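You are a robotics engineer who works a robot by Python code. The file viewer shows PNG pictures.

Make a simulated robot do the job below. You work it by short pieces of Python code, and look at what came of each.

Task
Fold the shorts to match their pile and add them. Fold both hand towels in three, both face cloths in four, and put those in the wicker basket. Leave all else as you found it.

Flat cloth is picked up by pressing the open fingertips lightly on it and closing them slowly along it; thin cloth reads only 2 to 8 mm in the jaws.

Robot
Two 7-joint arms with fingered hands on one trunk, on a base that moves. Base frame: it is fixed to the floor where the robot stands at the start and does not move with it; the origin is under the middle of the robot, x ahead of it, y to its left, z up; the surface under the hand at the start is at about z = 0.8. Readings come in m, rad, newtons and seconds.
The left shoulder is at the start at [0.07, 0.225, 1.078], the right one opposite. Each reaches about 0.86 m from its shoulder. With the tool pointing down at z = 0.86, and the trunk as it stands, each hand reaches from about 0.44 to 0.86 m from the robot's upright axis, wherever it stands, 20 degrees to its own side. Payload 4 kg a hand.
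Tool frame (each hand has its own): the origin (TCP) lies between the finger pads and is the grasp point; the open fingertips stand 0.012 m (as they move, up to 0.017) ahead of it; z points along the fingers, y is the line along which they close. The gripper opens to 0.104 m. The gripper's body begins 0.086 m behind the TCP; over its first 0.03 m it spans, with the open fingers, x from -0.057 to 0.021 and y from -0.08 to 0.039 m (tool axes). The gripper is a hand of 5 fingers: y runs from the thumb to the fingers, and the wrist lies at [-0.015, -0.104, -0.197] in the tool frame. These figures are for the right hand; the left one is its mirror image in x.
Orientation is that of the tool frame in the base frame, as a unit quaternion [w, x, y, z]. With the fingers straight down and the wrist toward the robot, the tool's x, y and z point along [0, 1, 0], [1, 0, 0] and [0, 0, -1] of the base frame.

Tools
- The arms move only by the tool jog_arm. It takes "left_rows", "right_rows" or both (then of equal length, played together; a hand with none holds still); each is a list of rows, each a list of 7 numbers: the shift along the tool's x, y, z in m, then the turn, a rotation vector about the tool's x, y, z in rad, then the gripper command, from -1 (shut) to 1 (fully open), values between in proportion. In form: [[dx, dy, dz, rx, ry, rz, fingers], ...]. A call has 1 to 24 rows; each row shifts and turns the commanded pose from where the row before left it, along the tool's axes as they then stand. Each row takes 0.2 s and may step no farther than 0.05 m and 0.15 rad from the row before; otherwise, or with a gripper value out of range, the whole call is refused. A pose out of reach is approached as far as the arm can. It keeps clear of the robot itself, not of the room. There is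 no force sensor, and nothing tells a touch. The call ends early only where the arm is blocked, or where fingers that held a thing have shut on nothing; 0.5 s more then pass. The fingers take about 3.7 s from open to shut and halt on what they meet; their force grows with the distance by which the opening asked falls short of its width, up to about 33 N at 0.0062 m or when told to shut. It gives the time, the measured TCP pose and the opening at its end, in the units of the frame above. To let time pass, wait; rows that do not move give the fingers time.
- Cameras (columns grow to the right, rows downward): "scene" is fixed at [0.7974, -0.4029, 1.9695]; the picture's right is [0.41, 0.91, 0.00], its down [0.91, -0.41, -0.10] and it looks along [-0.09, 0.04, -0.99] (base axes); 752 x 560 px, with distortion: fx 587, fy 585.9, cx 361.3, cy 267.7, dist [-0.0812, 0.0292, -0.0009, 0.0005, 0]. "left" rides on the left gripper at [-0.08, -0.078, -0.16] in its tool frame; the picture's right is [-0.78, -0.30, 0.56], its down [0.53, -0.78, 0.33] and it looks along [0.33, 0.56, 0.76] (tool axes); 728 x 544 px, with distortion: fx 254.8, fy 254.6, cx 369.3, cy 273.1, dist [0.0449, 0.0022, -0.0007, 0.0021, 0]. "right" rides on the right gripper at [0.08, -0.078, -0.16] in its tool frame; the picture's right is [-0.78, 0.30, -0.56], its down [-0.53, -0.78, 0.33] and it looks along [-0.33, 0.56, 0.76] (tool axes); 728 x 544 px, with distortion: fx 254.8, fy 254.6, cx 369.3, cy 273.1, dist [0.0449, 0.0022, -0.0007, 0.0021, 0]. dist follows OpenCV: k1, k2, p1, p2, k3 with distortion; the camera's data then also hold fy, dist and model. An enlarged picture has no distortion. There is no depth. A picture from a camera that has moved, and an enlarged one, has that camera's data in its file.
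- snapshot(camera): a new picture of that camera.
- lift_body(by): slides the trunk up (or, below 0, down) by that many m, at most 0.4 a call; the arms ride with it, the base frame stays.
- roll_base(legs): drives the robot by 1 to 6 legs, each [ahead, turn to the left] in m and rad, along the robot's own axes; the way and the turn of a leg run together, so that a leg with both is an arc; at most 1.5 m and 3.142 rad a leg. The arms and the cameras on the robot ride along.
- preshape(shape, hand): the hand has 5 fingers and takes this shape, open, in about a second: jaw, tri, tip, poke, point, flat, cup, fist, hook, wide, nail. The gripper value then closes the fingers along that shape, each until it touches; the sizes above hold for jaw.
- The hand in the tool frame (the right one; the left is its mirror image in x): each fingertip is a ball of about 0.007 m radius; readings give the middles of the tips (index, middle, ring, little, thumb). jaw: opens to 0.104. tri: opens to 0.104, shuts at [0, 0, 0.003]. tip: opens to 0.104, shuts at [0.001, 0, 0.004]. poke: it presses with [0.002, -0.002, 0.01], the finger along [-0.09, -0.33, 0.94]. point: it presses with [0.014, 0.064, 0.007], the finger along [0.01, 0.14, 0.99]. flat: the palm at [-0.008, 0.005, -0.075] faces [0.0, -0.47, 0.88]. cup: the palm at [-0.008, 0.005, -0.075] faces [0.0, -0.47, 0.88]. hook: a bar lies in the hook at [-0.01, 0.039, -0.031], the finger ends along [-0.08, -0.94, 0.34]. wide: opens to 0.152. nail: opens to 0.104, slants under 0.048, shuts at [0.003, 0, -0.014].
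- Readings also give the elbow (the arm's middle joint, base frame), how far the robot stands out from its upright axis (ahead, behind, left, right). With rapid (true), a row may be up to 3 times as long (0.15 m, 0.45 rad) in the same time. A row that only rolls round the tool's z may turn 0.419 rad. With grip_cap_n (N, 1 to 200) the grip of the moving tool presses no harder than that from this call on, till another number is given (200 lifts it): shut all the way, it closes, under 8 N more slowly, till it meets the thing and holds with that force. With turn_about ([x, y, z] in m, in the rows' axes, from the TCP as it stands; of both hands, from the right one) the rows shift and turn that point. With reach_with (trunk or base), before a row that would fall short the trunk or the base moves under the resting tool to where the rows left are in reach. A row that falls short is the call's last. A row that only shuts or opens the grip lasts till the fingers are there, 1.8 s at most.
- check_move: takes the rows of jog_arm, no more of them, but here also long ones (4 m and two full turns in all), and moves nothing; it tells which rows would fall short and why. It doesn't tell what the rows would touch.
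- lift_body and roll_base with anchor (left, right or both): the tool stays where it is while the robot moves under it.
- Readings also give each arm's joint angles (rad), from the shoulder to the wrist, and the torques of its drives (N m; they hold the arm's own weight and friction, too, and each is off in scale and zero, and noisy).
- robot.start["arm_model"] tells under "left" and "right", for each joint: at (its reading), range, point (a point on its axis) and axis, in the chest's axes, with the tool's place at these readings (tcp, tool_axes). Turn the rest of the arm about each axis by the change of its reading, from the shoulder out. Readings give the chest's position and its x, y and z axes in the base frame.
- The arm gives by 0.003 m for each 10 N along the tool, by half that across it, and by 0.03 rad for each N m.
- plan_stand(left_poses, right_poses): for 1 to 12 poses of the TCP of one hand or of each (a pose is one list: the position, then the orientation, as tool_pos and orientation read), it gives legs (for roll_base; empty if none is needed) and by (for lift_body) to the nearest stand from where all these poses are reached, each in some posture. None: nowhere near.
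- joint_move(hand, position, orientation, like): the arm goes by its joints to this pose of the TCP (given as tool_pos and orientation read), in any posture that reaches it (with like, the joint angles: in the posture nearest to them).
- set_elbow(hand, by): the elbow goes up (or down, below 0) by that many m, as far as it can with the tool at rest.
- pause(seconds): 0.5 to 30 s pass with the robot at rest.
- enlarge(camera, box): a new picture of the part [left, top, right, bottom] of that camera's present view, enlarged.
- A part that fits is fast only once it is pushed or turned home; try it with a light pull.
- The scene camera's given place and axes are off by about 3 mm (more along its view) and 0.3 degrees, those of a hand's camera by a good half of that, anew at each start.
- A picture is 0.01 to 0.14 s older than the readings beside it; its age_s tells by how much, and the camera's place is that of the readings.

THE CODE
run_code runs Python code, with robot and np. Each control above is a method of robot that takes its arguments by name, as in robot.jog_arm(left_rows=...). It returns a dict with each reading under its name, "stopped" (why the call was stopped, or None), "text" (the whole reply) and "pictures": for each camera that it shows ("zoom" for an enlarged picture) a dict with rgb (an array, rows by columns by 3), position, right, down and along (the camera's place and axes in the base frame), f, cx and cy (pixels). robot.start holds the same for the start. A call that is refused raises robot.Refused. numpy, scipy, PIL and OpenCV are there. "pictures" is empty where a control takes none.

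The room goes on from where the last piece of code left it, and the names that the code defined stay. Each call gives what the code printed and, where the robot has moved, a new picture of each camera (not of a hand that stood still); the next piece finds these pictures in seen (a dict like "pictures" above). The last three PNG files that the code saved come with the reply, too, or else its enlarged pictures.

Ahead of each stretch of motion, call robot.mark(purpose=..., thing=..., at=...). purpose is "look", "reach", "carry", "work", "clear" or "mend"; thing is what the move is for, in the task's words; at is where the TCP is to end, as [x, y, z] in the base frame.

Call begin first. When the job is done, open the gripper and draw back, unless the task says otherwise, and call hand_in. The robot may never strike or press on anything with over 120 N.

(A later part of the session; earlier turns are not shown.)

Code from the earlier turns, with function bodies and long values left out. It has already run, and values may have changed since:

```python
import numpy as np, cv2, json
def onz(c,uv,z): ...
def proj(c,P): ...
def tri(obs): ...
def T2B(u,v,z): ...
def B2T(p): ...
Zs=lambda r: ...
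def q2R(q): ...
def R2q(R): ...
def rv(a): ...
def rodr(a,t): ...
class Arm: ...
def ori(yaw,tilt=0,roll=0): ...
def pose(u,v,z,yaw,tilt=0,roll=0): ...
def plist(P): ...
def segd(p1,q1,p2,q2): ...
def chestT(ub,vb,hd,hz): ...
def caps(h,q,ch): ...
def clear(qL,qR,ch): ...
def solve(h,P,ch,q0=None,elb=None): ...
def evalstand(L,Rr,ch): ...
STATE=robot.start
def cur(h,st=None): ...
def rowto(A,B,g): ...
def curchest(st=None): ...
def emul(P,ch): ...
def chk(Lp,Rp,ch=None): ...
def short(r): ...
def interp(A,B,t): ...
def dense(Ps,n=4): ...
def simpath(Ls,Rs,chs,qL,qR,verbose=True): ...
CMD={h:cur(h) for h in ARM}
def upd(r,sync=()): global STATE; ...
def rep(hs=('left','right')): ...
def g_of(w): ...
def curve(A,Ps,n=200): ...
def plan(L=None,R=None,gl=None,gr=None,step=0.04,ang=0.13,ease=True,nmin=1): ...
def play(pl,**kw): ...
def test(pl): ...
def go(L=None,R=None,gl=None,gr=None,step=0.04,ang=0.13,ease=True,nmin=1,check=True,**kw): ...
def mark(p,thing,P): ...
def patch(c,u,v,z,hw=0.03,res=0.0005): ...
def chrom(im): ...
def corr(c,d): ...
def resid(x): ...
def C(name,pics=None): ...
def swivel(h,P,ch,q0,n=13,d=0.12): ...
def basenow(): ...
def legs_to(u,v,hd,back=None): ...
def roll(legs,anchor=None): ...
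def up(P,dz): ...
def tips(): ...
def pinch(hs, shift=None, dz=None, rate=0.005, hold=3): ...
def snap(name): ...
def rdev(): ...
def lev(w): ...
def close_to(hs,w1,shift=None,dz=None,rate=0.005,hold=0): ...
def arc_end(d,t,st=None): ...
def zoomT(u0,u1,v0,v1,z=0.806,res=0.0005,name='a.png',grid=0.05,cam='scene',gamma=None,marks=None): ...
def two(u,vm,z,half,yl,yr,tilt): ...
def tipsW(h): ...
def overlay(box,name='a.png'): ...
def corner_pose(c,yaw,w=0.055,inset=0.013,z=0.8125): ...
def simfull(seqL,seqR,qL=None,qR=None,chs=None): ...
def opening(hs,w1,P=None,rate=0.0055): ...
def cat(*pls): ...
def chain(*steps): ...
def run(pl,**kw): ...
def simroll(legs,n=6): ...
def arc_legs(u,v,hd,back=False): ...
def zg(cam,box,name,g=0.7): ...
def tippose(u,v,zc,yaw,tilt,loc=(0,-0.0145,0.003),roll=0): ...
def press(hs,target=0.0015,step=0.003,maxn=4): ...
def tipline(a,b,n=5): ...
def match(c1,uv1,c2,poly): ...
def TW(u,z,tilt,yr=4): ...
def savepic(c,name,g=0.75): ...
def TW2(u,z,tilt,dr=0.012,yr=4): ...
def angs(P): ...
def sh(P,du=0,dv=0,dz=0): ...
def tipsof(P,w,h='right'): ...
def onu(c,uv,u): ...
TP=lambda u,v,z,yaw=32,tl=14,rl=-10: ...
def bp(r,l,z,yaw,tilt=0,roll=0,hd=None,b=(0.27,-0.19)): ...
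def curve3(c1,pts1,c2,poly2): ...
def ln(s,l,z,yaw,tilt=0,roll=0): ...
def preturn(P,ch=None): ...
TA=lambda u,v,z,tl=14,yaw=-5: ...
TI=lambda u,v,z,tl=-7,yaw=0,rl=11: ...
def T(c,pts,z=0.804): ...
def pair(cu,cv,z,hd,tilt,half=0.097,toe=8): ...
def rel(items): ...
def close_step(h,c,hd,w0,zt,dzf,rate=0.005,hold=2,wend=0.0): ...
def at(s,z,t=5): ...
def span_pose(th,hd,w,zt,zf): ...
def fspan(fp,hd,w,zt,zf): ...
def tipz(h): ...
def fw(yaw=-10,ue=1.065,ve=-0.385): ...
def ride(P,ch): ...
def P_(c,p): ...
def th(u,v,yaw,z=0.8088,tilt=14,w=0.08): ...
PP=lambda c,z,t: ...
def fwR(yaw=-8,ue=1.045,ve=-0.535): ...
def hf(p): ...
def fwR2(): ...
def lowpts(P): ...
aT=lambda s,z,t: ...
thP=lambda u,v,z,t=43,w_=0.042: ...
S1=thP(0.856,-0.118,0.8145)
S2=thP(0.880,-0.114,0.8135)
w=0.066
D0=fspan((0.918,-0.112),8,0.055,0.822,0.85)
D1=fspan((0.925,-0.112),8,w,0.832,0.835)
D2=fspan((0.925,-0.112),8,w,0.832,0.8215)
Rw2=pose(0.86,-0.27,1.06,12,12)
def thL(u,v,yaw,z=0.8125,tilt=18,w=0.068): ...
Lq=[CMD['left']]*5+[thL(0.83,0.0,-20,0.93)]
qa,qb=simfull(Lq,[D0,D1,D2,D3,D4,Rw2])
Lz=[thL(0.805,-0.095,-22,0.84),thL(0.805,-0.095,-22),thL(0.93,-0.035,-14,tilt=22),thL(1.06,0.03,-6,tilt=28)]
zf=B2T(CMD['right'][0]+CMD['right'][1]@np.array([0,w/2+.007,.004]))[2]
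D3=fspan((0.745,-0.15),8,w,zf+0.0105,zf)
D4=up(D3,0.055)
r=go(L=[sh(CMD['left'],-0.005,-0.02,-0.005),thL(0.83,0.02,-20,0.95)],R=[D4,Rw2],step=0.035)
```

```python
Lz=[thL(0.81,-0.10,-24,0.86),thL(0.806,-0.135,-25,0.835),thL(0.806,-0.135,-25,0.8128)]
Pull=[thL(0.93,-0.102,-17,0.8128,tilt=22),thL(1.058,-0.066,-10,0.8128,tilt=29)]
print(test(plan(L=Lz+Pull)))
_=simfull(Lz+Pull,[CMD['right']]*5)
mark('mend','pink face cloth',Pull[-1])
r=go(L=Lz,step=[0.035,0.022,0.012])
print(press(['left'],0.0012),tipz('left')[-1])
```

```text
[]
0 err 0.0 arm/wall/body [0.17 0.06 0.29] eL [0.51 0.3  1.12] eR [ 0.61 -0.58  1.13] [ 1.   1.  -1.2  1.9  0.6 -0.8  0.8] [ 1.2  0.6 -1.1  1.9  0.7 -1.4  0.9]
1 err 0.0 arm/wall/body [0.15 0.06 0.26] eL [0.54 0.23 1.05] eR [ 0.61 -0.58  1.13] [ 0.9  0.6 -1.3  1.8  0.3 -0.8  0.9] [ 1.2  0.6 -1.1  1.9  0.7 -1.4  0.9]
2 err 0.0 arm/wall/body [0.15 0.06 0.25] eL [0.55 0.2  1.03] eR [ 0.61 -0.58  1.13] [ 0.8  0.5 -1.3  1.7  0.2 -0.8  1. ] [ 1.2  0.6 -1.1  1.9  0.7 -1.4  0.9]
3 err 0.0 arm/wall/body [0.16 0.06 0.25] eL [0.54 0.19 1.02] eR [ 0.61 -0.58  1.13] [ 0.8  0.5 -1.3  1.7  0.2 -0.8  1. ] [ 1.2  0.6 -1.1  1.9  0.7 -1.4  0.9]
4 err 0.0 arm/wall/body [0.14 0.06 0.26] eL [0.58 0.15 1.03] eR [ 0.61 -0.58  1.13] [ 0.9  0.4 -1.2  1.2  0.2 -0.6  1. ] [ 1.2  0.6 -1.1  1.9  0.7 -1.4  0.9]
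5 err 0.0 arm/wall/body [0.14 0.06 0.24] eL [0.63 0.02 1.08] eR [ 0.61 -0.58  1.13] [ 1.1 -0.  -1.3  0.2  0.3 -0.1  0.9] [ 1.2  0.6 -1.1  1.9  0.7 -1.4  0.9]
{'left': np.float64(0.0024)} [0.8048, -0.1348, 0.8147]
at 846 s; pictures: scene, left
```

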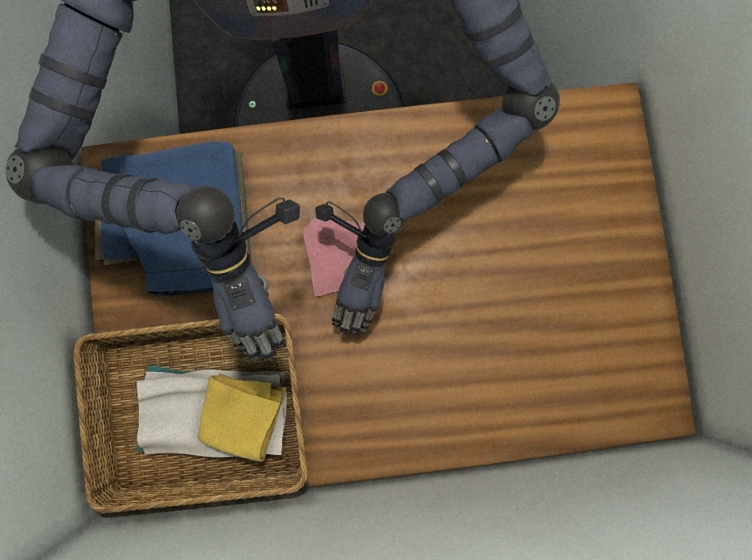

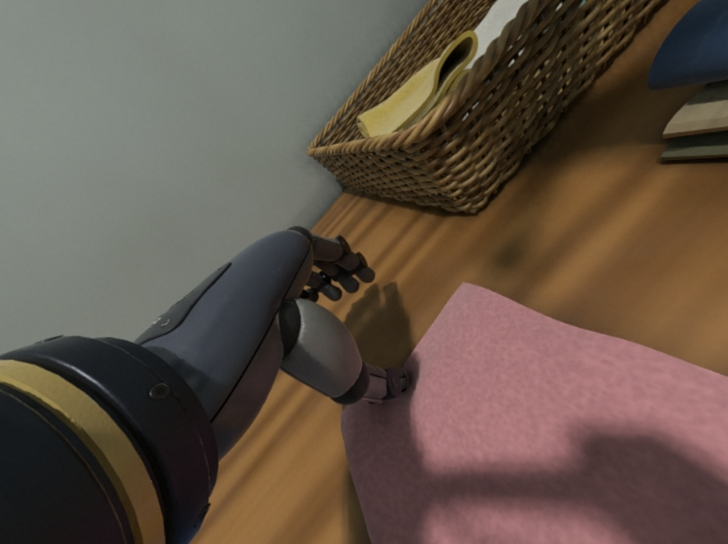

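```python
Pull=[thL(0.93,-0.10,-17,0.8128,tilt=22),thL(1.052,-0.06,-10,0.8128,tilt=28)]
r=go(L=Pull,step=0.022)
print(r.get('stopped'),tipz('left')[-1]); rep(('left',))
zs=zoomT(0.65,1.12,-0.28,0.1,z=0.808,res=0.0005,name='c.png',gamma=0.7)
zr=zg('right',[0,150,330,544],'b.png',0.6)
```

```text
None [1.0503, -0.0612, 0.8144]
left T [ 1.086  -0.0668  0.8368] dev [-1.2 -0.6  1.6] 0.004 w 0.0679 elb [0.63 0.05 1.07] q [ 1.08  0.09 -1.24  0.42  0.28 -0.17  0.88]
base [ 0.267 -0.188] 1.3 chest 1.222 t 848.8
at 849 s; pictures: scene, left, c.png, b.png
```

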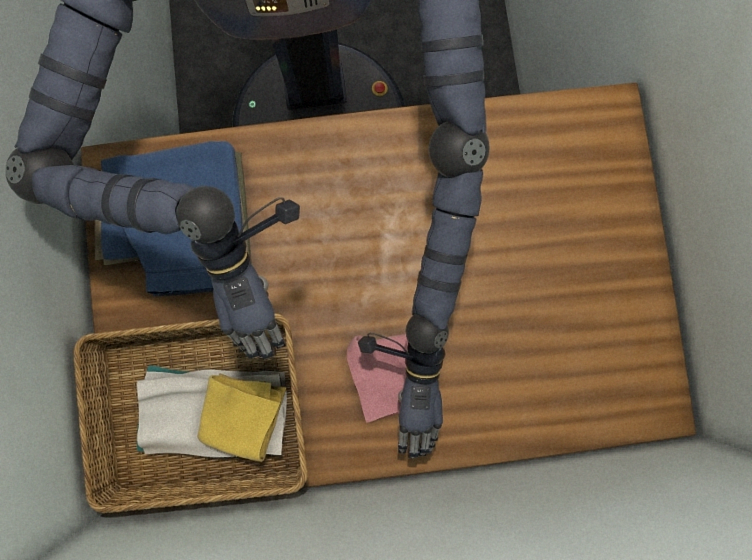

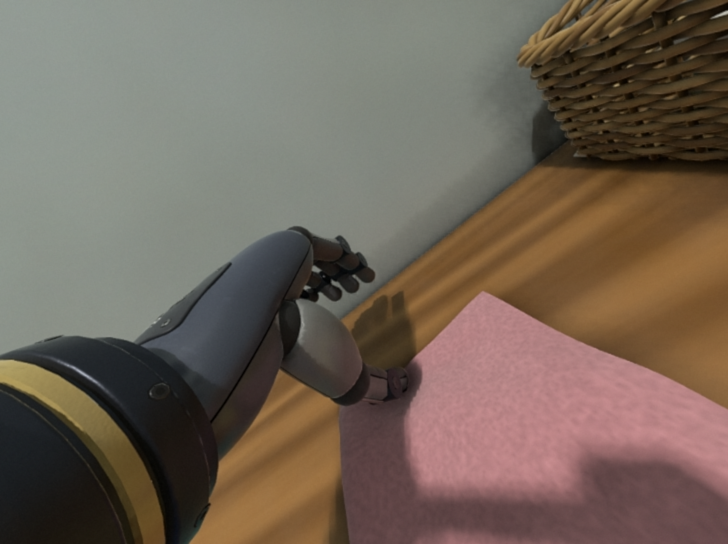

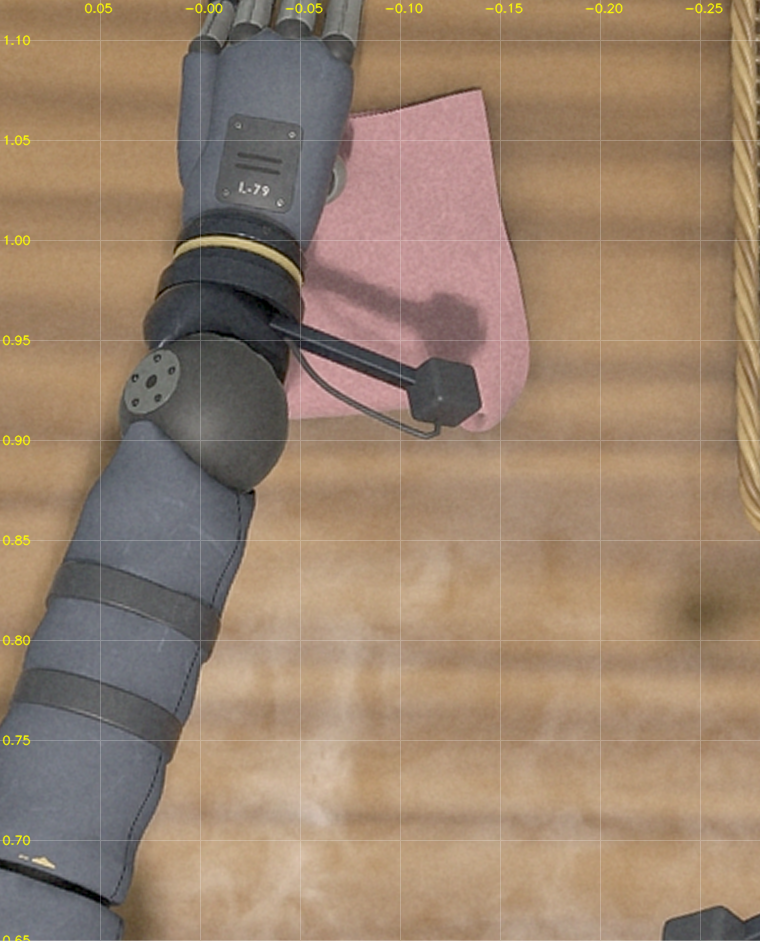

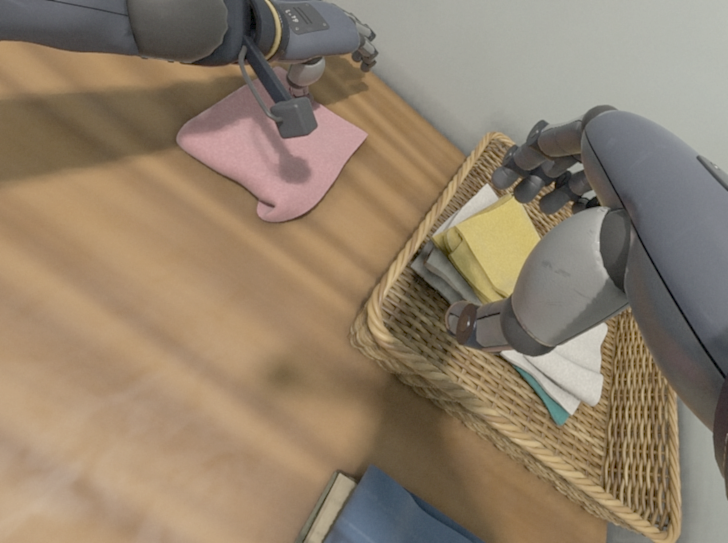

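```python
w=0.06; yE=11; fE=np.array([np.cos(np.radians(yE)),np.sin(np.radians(yE))])
tA=np.array([0.972,-0.088]); tB=tA-0.10*fE
thE=lambda p,z,t,yaw=yE: tippose(p[0],p[1],z,yaw,t,loc=(0,-(w/2+.008),.003))
seq=[up(CMD['left'],0.022),thE(tA+0.015*fE,0.848,20,6),thE(tA,0.835,17),thE(tA,0.8205,16)]
Pin=span_pose(tB,yE,w,0.8200,0.8128)
_=simfull(seq+[thE(tB,0.8205,12),Pin],[CMD['right']]*6)
mark('mend','pink face cloth',Pin)
r=go(L=seq,gl=g_of(w),step=[0.02,0.025,0.015,0.01])
print(press(['left'],0.001),tipz('left'))
```

```text
0 err 0.0 arm/wall/body [0.16 0.06 0.24] eL [0.63 0.05 1.07] eR [ 0.61 -0.58  1.13] [ 1.1  0.1 -1.2  0.4  0.3 -0.1  0.9] [ 1.2  0.6 -1.1  1.9  0.7 -1.4  0.9]
1 err 0.0 arm/wall/body [0.15 0.06 0.25] eL [0.63 0.07 1.07] eR [ 0.61 -0.58  1.13] [ 1.1  0.1 -1.2  0.5  0.3 -0.2  0.9] [ 1.2  0.6 -1.1  1.9  0.7 -1.4  0.9]
2 err 0.0 arm/wall/body [0.09 0.06 0.25] eL [0.6  0.09 1.04] eR [ 0.61 -0.58  1.13] [ 1.   0.2 -1.1  1.   0.  -0.9  1.1] [ 1.2  0.6 -1.1  1.9  0.7 -1.4  0.9]
3 err 0.0 arm/wall/body [0.09 0.06 0.24] eL [0.6  0.09 1.04] eR [ 0.61 -0.58  1.13] [ 0.9  0.2 -1.1  1.   0.  -1.   1.2] [ 1.2  0.6 -1.1  1.9  0.7 -1.4  0.9]
4 err 0.0 arm/wall/body [0.09 0.06 0.24] eL [0.6  0.08 1.03] eR [ 0.61 -0.58  1.13] [ 0.9  0.2 -1.1  1.   0.  -1.   1.2] [ 1.2  0.6 -1.1  1.9  0.7 -1.4  0.9]
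5 err 0.0 arm/wall/body [0.09 0.06 0.23] eL [0.56 0.12 1.  ] eR [ 0.61 -0.58  1.13] [ 0.8  0.3 -1.1  1.4  0.  -1.3  1.2] [ 1.2  0.6 -1.1  1.9  0.7 -1.4  0.9]
6 err 0.0 arm/wall/body [0.08 0.06 0.23] eL [0.59 0.1  1.02] eR [ 0.61 -0.58  1.13] [ 0.9  0.2 -1.   1.2  0.3 -1.3  1. ] [ 1.2  0.6 -1.1  1.9  0.7 -1.4  0.9]
{'left': np.float64(0.002)} [[1.043, -0.0804, 0.8422], [1.0402, -0.0639, 0.8424], [1.0367, -0.0476, 0.8468], [0.9717, -0.0885, 0.8228]]
at 851 s; pictures: scene, left
```

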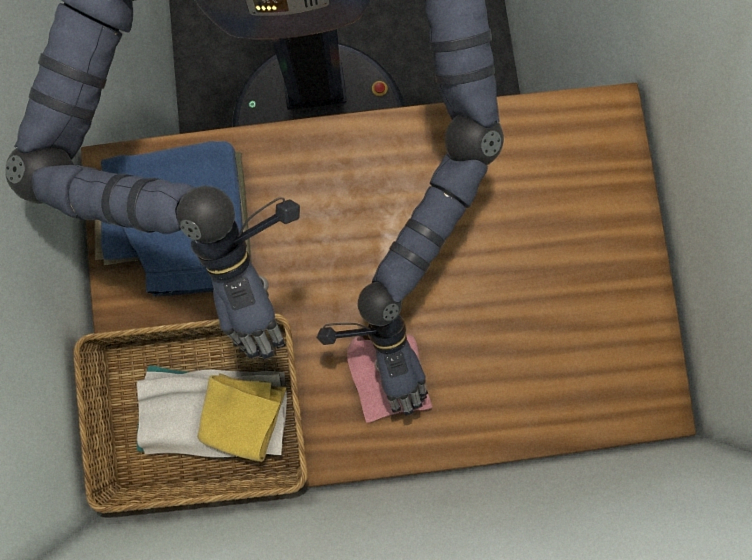

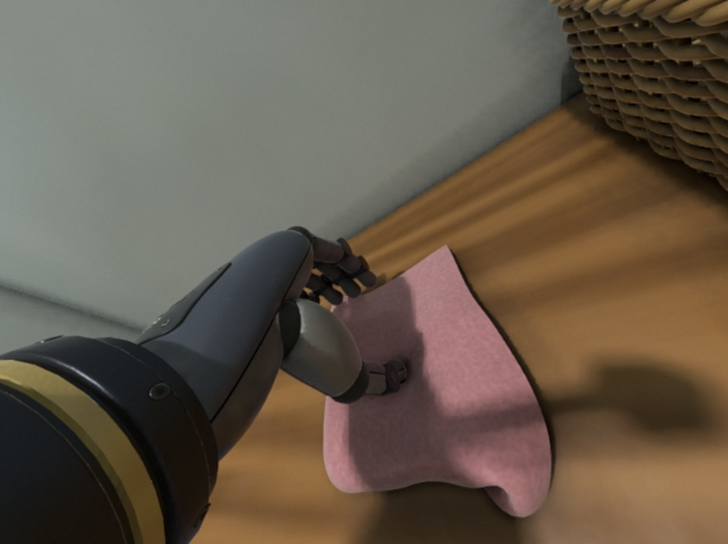

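```python
tB=tA-0.08*fE
Pin=span_pose(tB,yE,w,0.8208,0.8128)
r=go(L=[thE(tB,0.8208,10),Pin],step=0.02,ang=0.09)
print(r.get('stopped'),tipz('left')); rep(('left',))
zl=zg('left',[280,200,580,520],'b.png',0.6)
zs=zoomT(0.78,1.05,-0.22,0.02,z=0.808,res=0.0004,name='c.png',gamma=0.7)
```

```text
None [[0.967, -0.0948, 0.8155], [0.964, -0.0782, 0.8155], [0.9623, -0.0616, 0.8197], [0.8912, -0.1048, 0.8244]]
left T [ 0.9307 -0.0963  0.8228] dev [-0.2 -0.4  2.6] 0.004 w 0.0596 elb [0.6  0.1  1.04] q [ 0.95  0.22 -1.07  1.12  0.43 -1.25  0.99]
base [ 0.267 -0.188] 1.3 chest 1.221 t 853.1
at 853 s; pictures: scene, left, b.png, c.png
```

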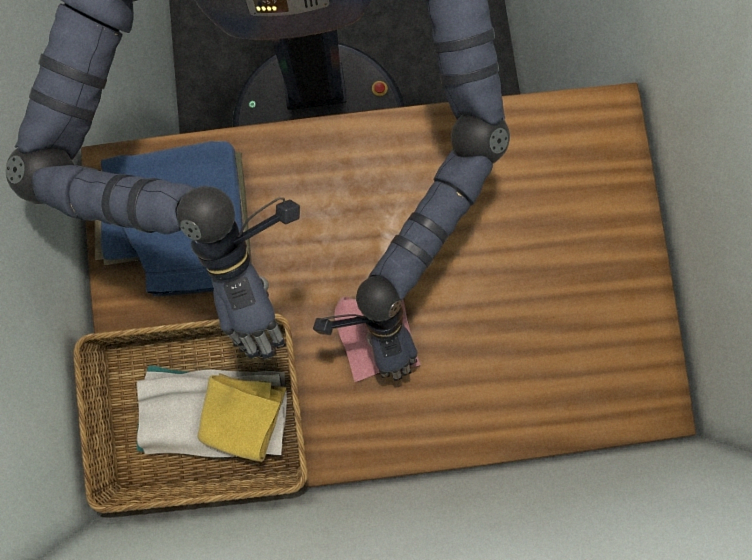

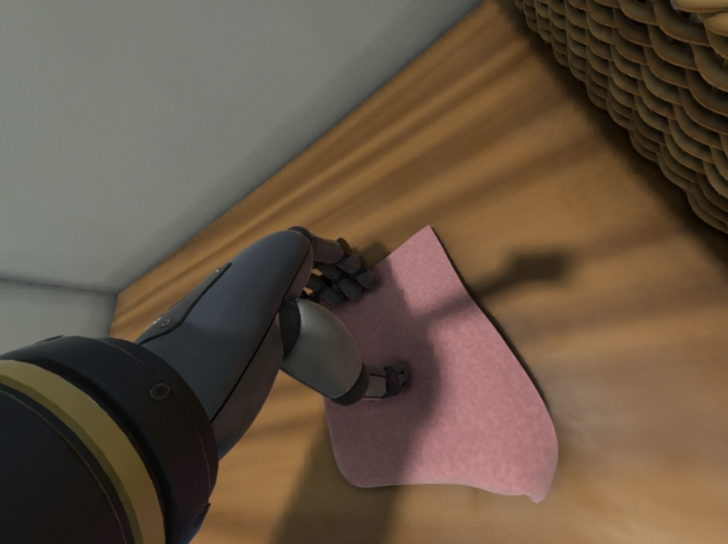

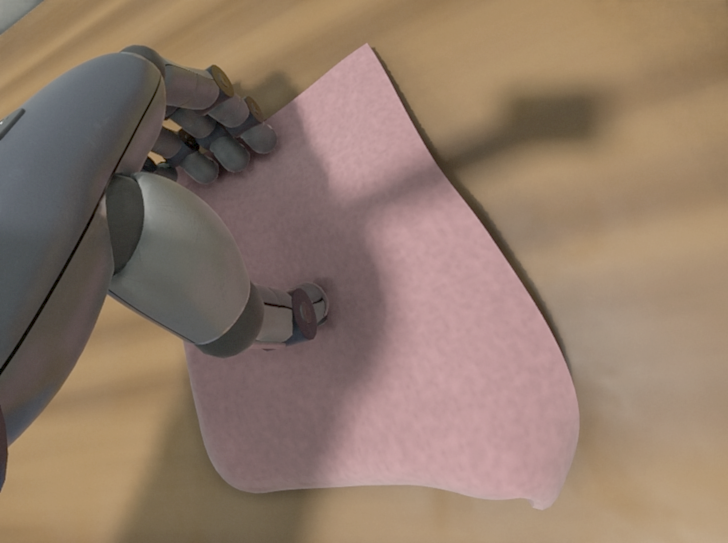

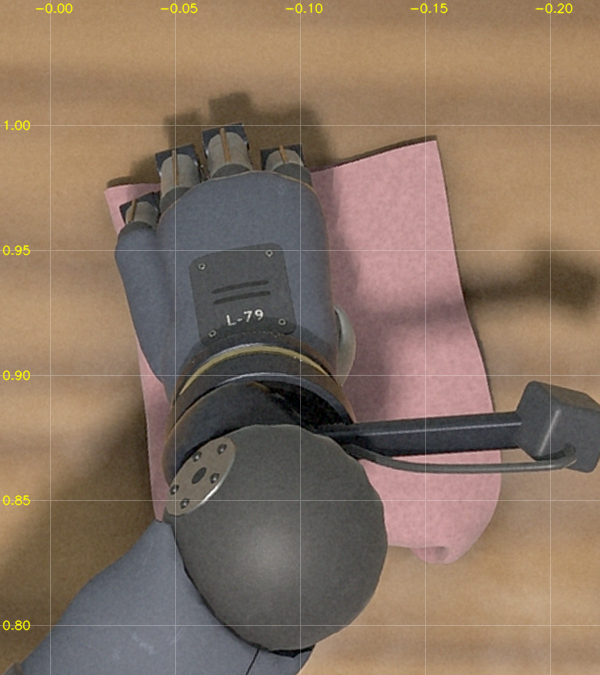

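```python
rows=[]
for w_ in list(np.arange(0.06,0.0,-0.005))+[0.0]*3:
    we=max(w_,0.014); zf=np.interp(we,[0.02,0.04],[0.819,0.8128])
    rows.append((span_pose(tB,yE,we,0.8200,zf),g_of(w_) if w_>0.0125 else -1.0))
r=play({'left':rows},grip_cap_n=12)
print(r.get('stopped'),tipz('left'),STATE['left_fingertips']); rep(('left',))
zl=zg('left',[280,200,580,520],'b.png',0.6)
zs=zoomT(0.78,1.05,-0.22,0.02,z=0.808,res=0.0004,name='c.png',gamma=0.7)
```

```text
None [[0.9246, -0.1042, 0.8201], [0.921, -0.0868, 0.8213], [0.9148, -0.0714, 0.8254], [0.8939, -0.1037, 0.8233]] [[-0.0064, 0.0156, 0.005], [0.0114, 0.0153, 0.0038], [0.0277, 0.0122, -0.0003], [0.0428, 0.0113, -0.012], [0.0, -0.0145, 0.002]]
left T [ 0.9081 -0.1009  0.8252] dev [-0.  -0.5  2.2] 0.007 w 0.0163 elb [0.59 0.12 1.03] q [ 0.9   0.28 -1.12  1.31  0.33 -1.29  1.12]
base [ 0.267 -0.188] 1.3 chest 1.222 t 856.9
at 857 s; pictures: scene, left, b.png, c.png
```

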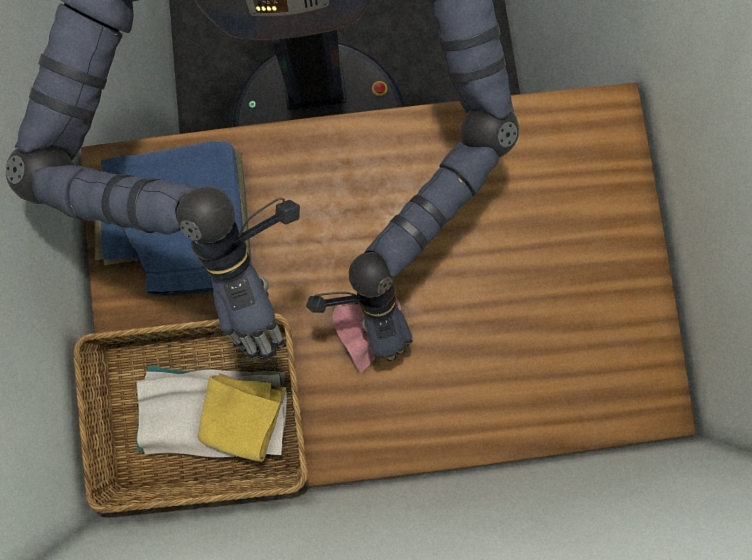

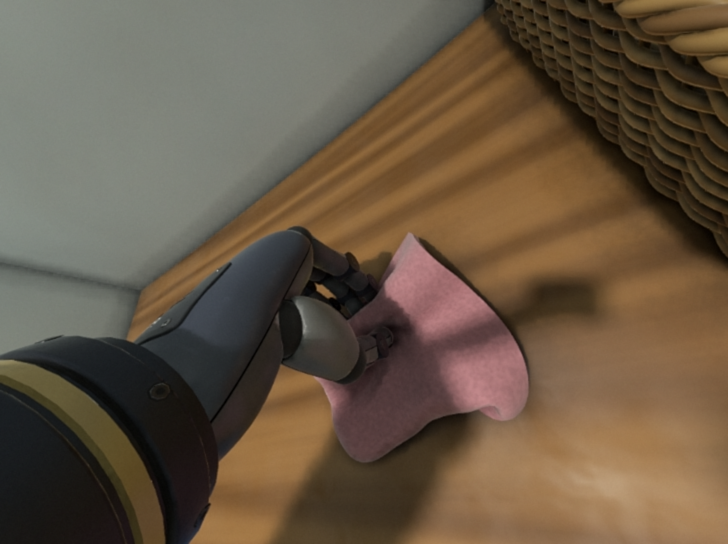

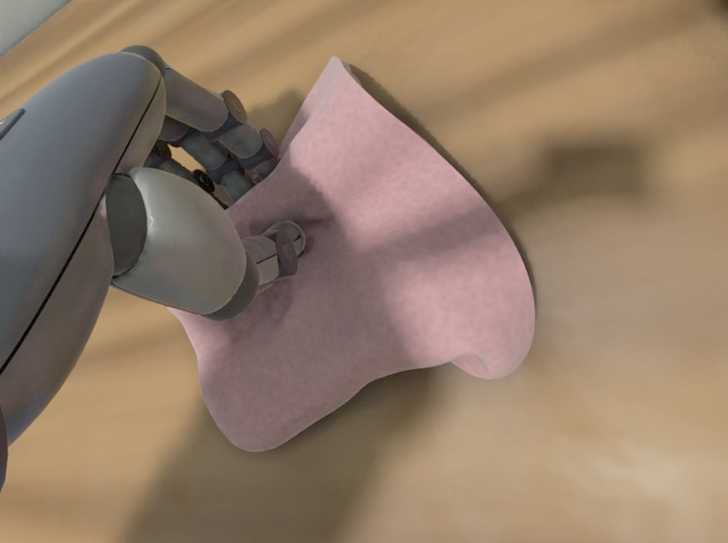

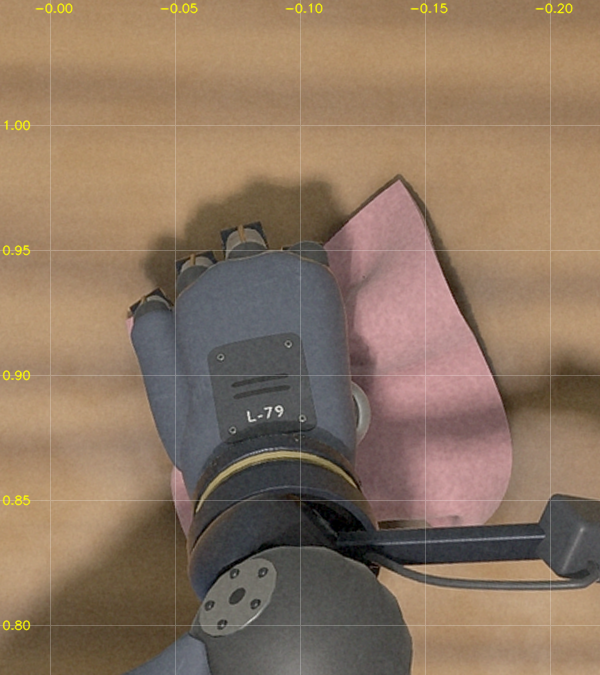

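```python
Lf=[pose(0.906,-0.098,0.86,10,0),pose(0.885,-0.07,0.95,5,2),pose(0.84,-0.02,1.03,-3,3),pose(0.80,0.0,1.055,-6,3)]
_=simfull(Lf,[CMD['right']]*4)
r=go(L=Lf,step=[0.018,0.028,0.03,0.028])
print(r.get('stopped'),STATE['left_fingertips']); rep(('left',))
zl=zg('left',[280,200,580,520],'b.png',0.6)
zr=zg('right',[0,0,260,420],'a.png',0.6)
zs=zoomT(0.66,0.92,-0.12,0.16,z=0.95,res=0.0004,name='c.png',gamma=0.7)
```

```text
0 err 0.0 arm/wall/body [0.08 0.06 0.25] eL [0.59 0.12 1.03] eR [ 0.61 -0.58  1.13] [ 0.9  0.3 -1.1  1.3  0.3 -1.3  1.1] [ 1.2  0.6 -1.1  1.9  0.7 -1.4  0.9]
1 err 0.0 arm/wall/body [0.06 0.06 0.25] eL [0.59 0.13 1.04] eR [ 0.61 -0.58  1.13] [ 0.9  0.3 -1.1  1.4  0.4 -1.4  1.1] [ 1.2  0.6 -1.1  1.9  0.7 -1.4  0.9]
2 err 0.0 arm/wall/body [0.06 0.06 0.27] eL [0.59 0.17 1.07] eR [ 0.61 -0.58  1.13] [ 1.   0.5 -1.   1.7  0.5 -1.5  1. ] [ 1.2  0.6 -1.1  1.9  0.7 -1.4  0.9]
3 err 0.0 arm/wall/body [0.06 0.06 0.29] eL [0.57 0.24 1.1 ] eR [ 0.61 -0.58  1.13] [ 1.1  0.7 -0.9  1.9  0.7 -1.6  0.9] [ 1.2  0.6 -1.1  1.9  0.7 -1.4  0.9]
4 err 0.0 arm/wall/body [0.08 0.06 0.28] eL [0.54 0.27 1.11] eR [ 0.61 -0.58  1.13] [ 1.   0.8 -0.8  2.1  0.8 -1.6  0.8] [ 1.2  0.6 -1.1  1.9  0.7 -1.4  0.9]
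None [[-0.0064, 0.0156, 0.005], [0.011, 0.0148, 0.004], [0.0282, 0.0101, -0.0009], [0.042, 0.0095, -0.0124], [-0.0024, -0.014, 0.0018]]
left T [ 0.8    -0.0012  1.0563] dev [-0.  -1.2  1.3] 0.005 w 0.0152 elb [0.54 0.26 1.11] q [ 1.04  0.79 -0.82  2.09  0.83 -1.61  0.84]
base [ 0.267 -0.188] 1.3 chest 1.221 t 859.9
at 860 s; pictures: scene, left, b.png, a.png, c.png
```

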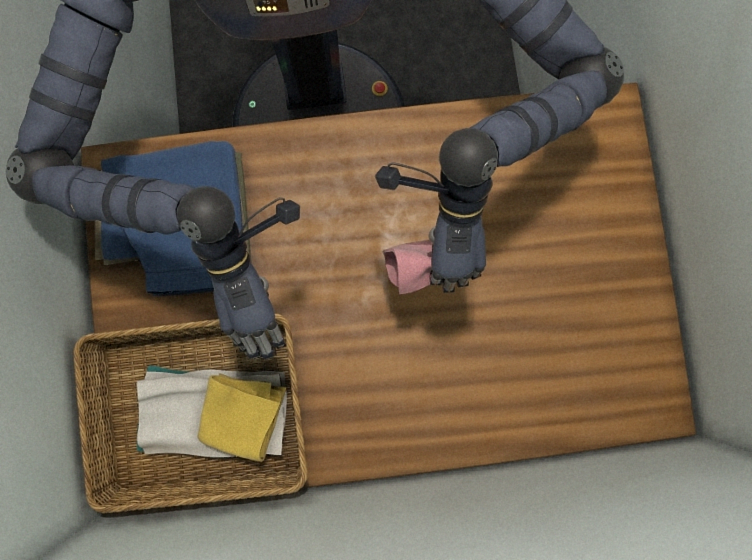

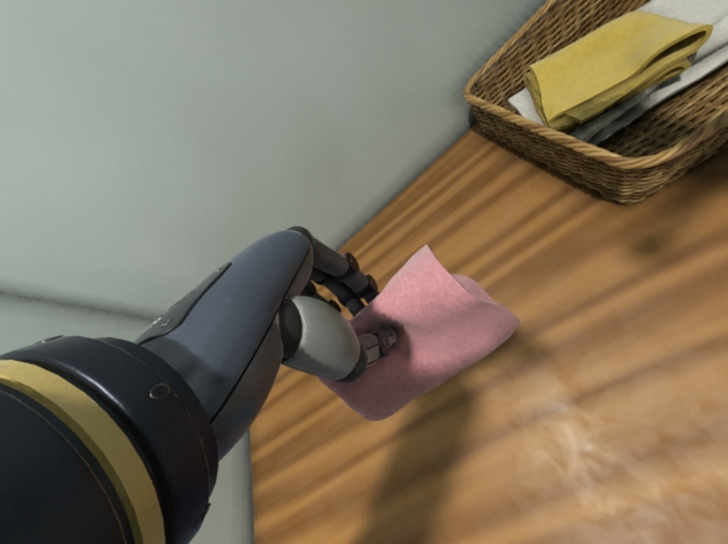

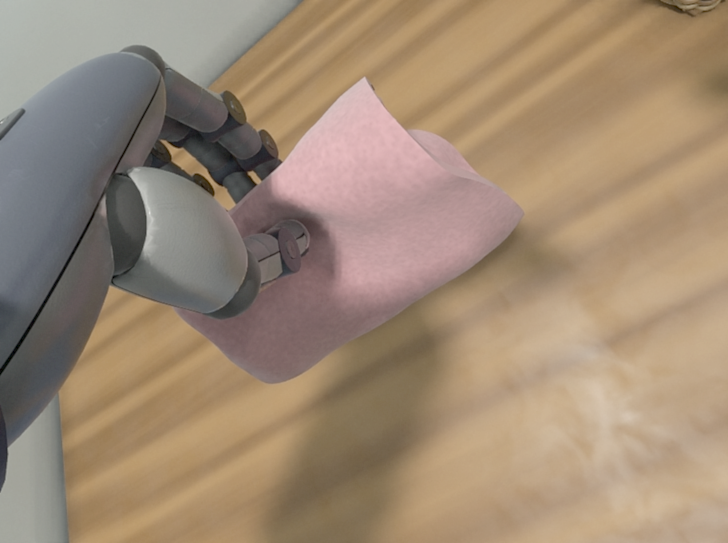

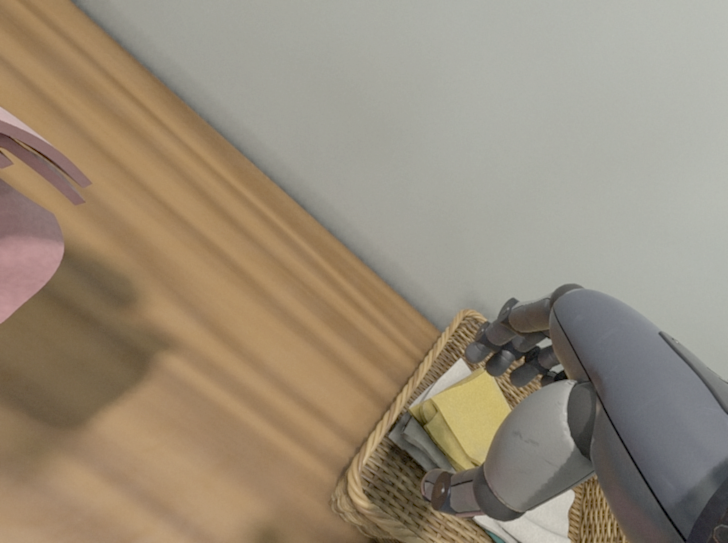

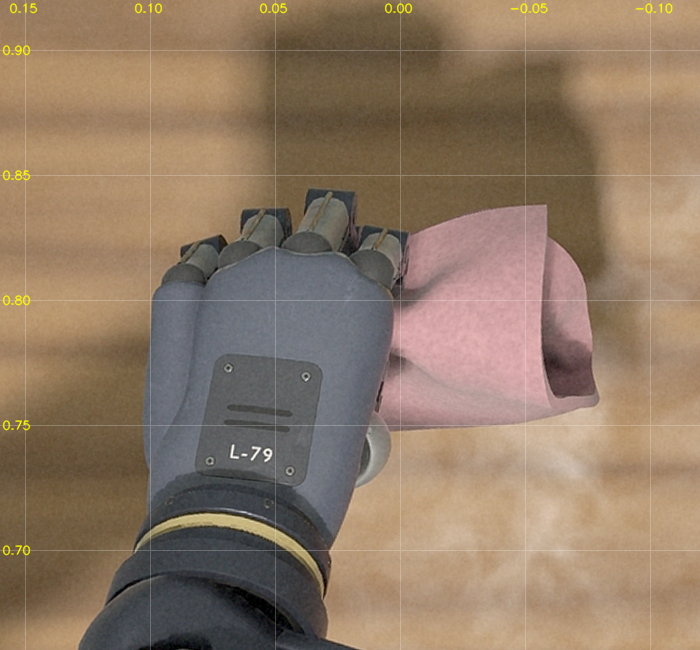

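```python
r=upd(robot.pause(seconds=4))
print(STATE['left_fingertips'],STATE['left_grip_width'])
zl=zg('left',[280,200,580,520],'b.png',0.6)
zr=zg('right',[0,60,120,260],'a.png',0.6)
zs=zg('scene',[370,225,450,305],'c.png',0.6)
```

```text
[[-0.0064, 0.0156, 0.005], [0.011, 0.0148, 0.004], [0.0282, 0.0101, -0.0009], [0.042, 0.0095, -0.0124], [-0.0024, -0.014, 0.0018]] 0.0152
at 864 s; pictures: scene, b.png, a.png, c.png
```

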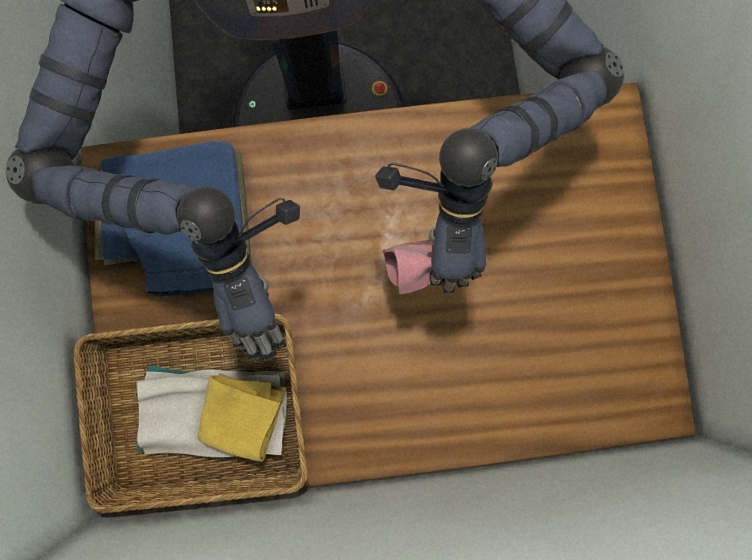

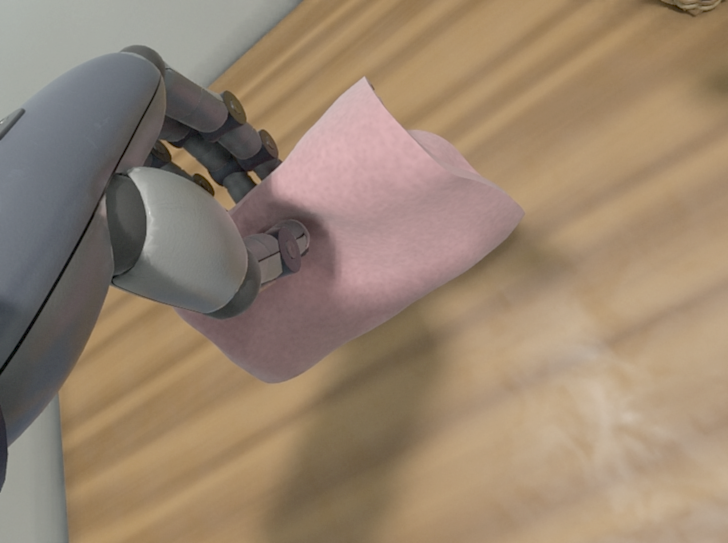

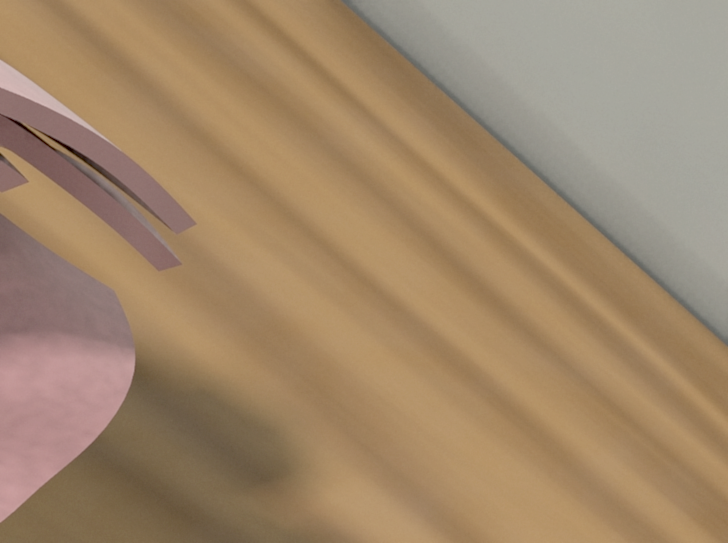

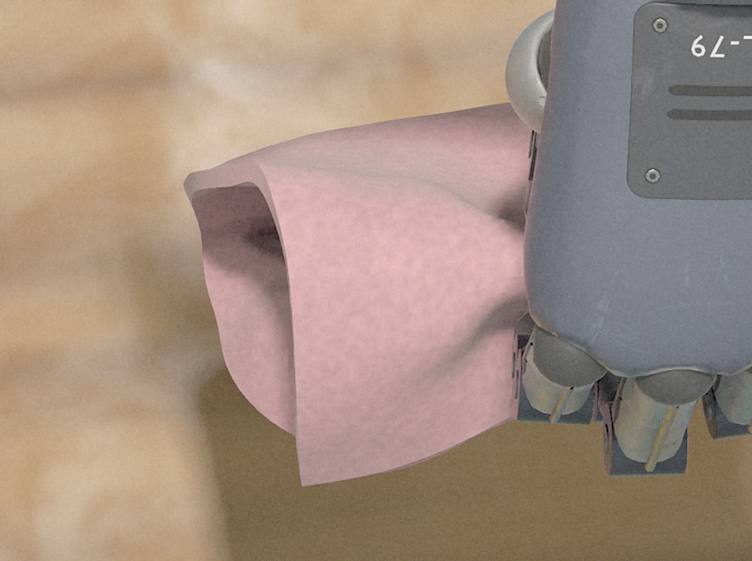

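```python
Bd=[pose(0.90,-0.03,0.99,-4,22),pose(0.99,-0.06,0.915,-2,40),pose(0.995,-0.07,0.885,-2,43),pose(0.945,-0.07,0.86,-2,43),pose(0.865,-0.068,0.838,-2,43)]
_=simfull(Bd+[pose(0.79,-0.066,0.838,-2,42)],[CMD['right']]*6)
print(test(plan(L=Bd)))
```

```text
0 err 0.0 arm/wall/body [0.1  0.06 0.28] eL [0.54 0.27 1.11] eR [ 0.61 -0.58  1.13] [ 1.   0.8 -0.8  2.1  0.8 -1.6  0.8] [ 1.2  0.6 -1.1  1.9  0.7 -1.4  0.9]
1 err 0.0 arm/wall/body [0.08 0.06 0.28] eL [0.54 0.23 1.06] eR [ 0.61 -0.58  1.13] [ 0.9  0.7 -0.9  1.9  0.3 -1.2  0.9] [ 1.2  0.6 -1.1  1.9  0.7 -1.4  0.9]
2 err 0.0 arm/wall/body [0.12 0.06 0.24] eL [0.54 0.16 1.  ] eR [ 0.61 -0.58  1.13] [ 0.7  0.4 -0.9  1.4 -0.4 -0.7  1.2] [ 1.2  0.6 -1.1  1.9  0.7 -1.4  0.9]
3 err 0.0 arm/wall/body [0.13 0.06 0.22] eL [0.54 0.14 0.98] eR [ 0.61 -0.58  1.13] [ 0.7  0.3 -0.9  1.3 -0.6 -0.7  1.4] [ 1.2  0.6 -1.1  1.9  0.7 -1.4  0.9]
4 err 0.0 arm/wall/body [0.15 0.06 0.21] eL [0.5  0.15 0.96] eR [ 0.61 -0.58  1.13] [ 0.5  0.4 -0.9  1.5 -0.7 -0.7  1.4] [ 1.2  0.6 -1.1  1.9  0.7 -1.4  0.9]
5 err 0.0 arm/wall/body [0.19 0.06 0.18] eL [0.44 0.18 0.94] eR [ 0.61 -0.58  1.13] [ 0.3  0.5 -0.9  1.7 -0.8 -0.8  1.5] [ 1.2  0.6 -1.1  1.9  0.7 -1.4  0.9]
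6 err 0.0 arm/wall/body [0.23 0.06 0.15] eL [0.39 0.2  0.94] eR [ 0.61 -0.58  1.13] [ 0.2  0.6 -1.   1.9 -0.9 -0.9  1.5] [ 1.2  0.6 -1.1  1.9  0.7 -1.4  0.9]
[]
at 864 s; pictures: scene
```

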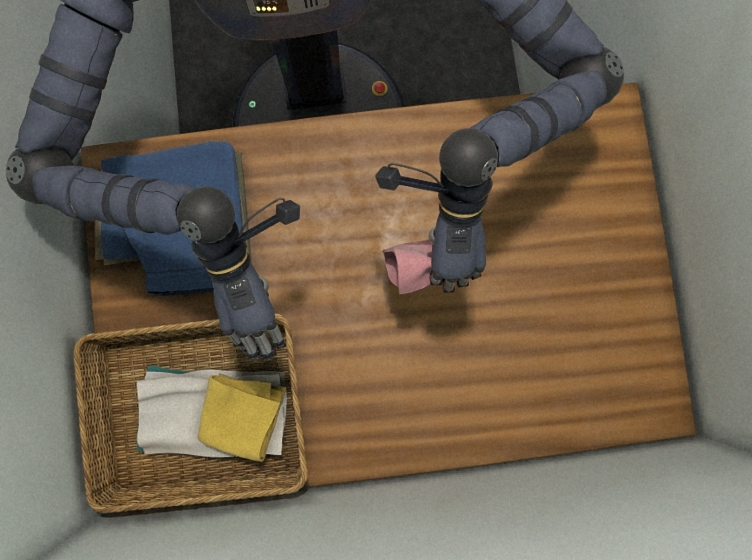

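```python
mark('mend','pink face cloth',Bd[-1])
r=go(L=Bd[:2],step=0.03,ang=0.11)
print(r.get('stopped'),STATE['left_fingertips'])
zr=zg('right',[50,180,190,300],'a.png',0.6)
zl=zg('left',[280,200,580,520],'b.png',0.6)
zs=zoomT(0.88,1.1,-0.2,0.06,z=0.87,res=0.0004,name='c.png',gamma=0.7)
```

```text
None [[-0.0062, 0.0152, 0.0042], [0.011, 0.0148, 0.004], [0.0282, 0.0101, -0.0009], [0.042, 0.0095, -0.0124], [-0.0003, -0.0126, 0.0022]]
at 868 s; pictures: scene, left, a.png, b.png, c.png
```

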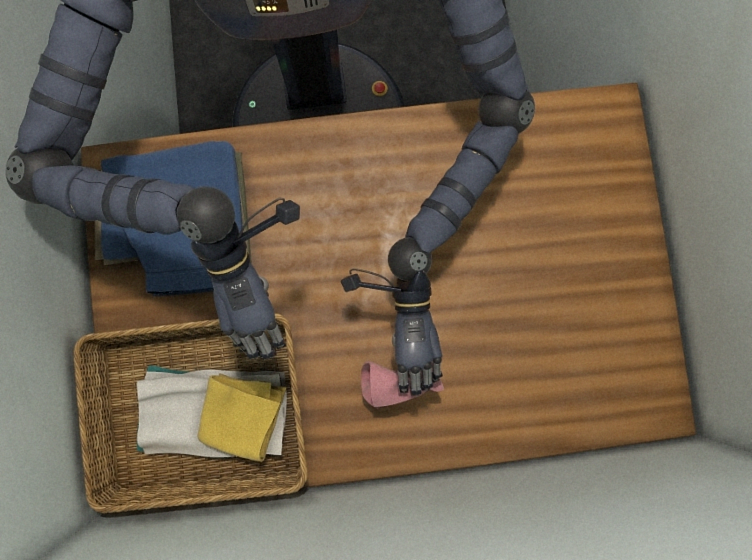

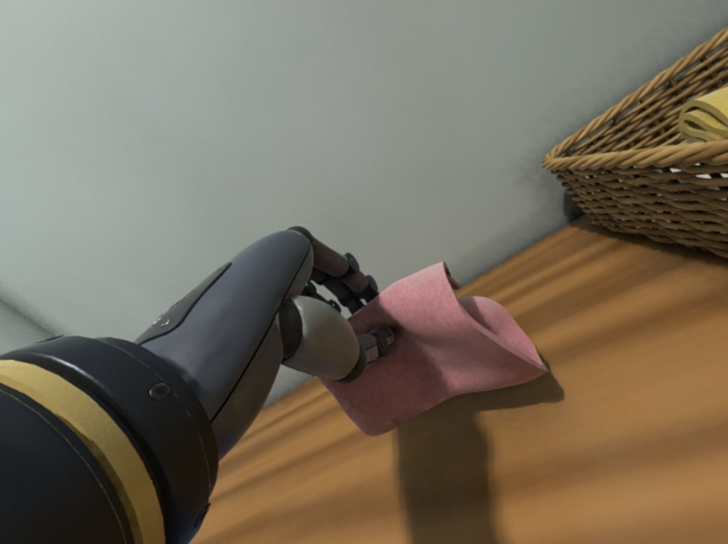

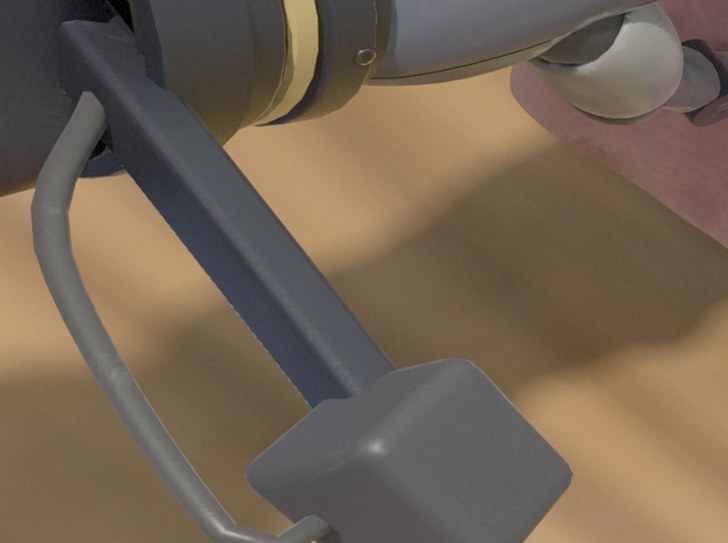

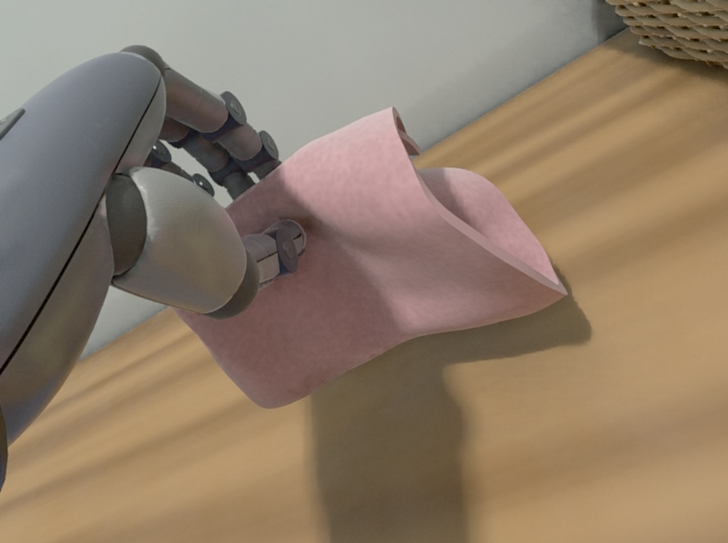

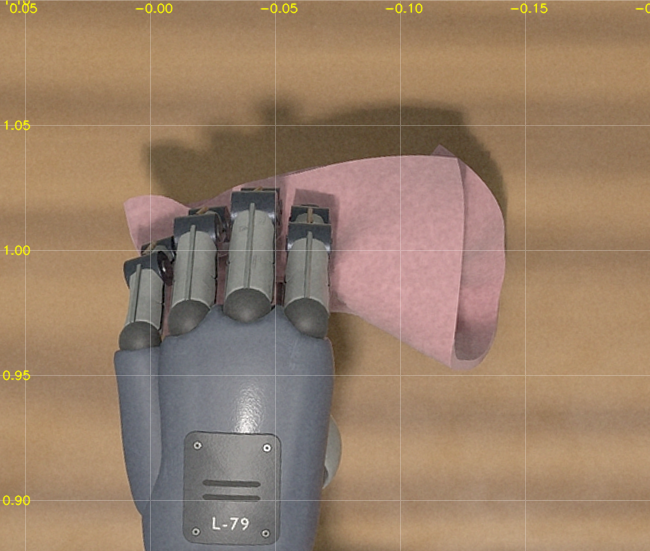

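```python
zr=zg('right',[140,180,290,310],'a.png',0.6)
```

```text
at 870 s; pictures: a.png
```

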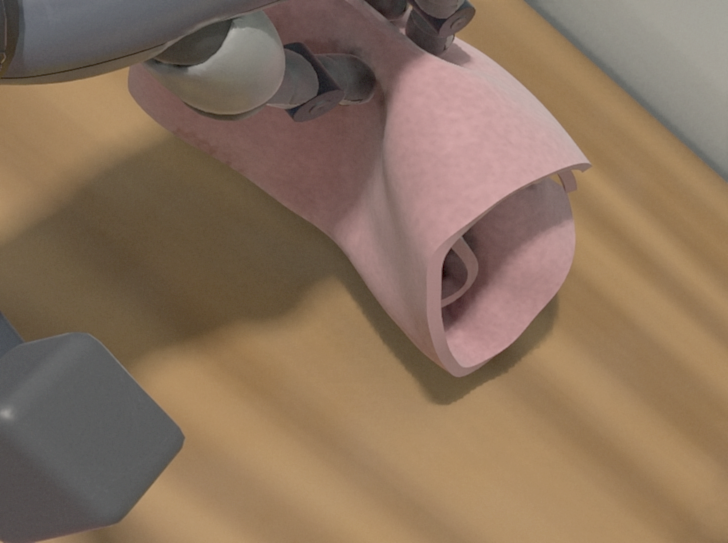

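```python
r=go(L=Bd[2:],step=0.018,ang=0.1)
print(r.get('stopped'),STATE['left_fingertips']); rep(('left',))
zr=zg('right',[20,240,220,420],'a.png',0.6)
zl=zg('left',[280,200,580,520],'b.png',0.6)
zs=zoomT(0.78,1.02,-0.2,0.06,z=0.815,res=0.0004,name='c.png',gamma=0.7)
```

```text
None [[-0.0062, 0.0152, 0.0042], [0.011, 0.0148, 0.004], [0.0282, 0.0101, -0.0009], [0.042, 0.0095, -0.0124], [-0.0003, -0.0126, 0.0022]]
left T [ 0.8648 -0.0684  0.8393] dev [-0.2 -0.4  1.3] 0.002 w 0.015 elb [0.44 0.18 0.94] q [ 0.34  0.48 -0.92  1.69 -0.81 -0.81  1.47]
base [ 0.267 -0.188] 1.3 chest 1.222 t 873.0
at 873 s; pictures: scene, left, a.png, b.png, c.png
```

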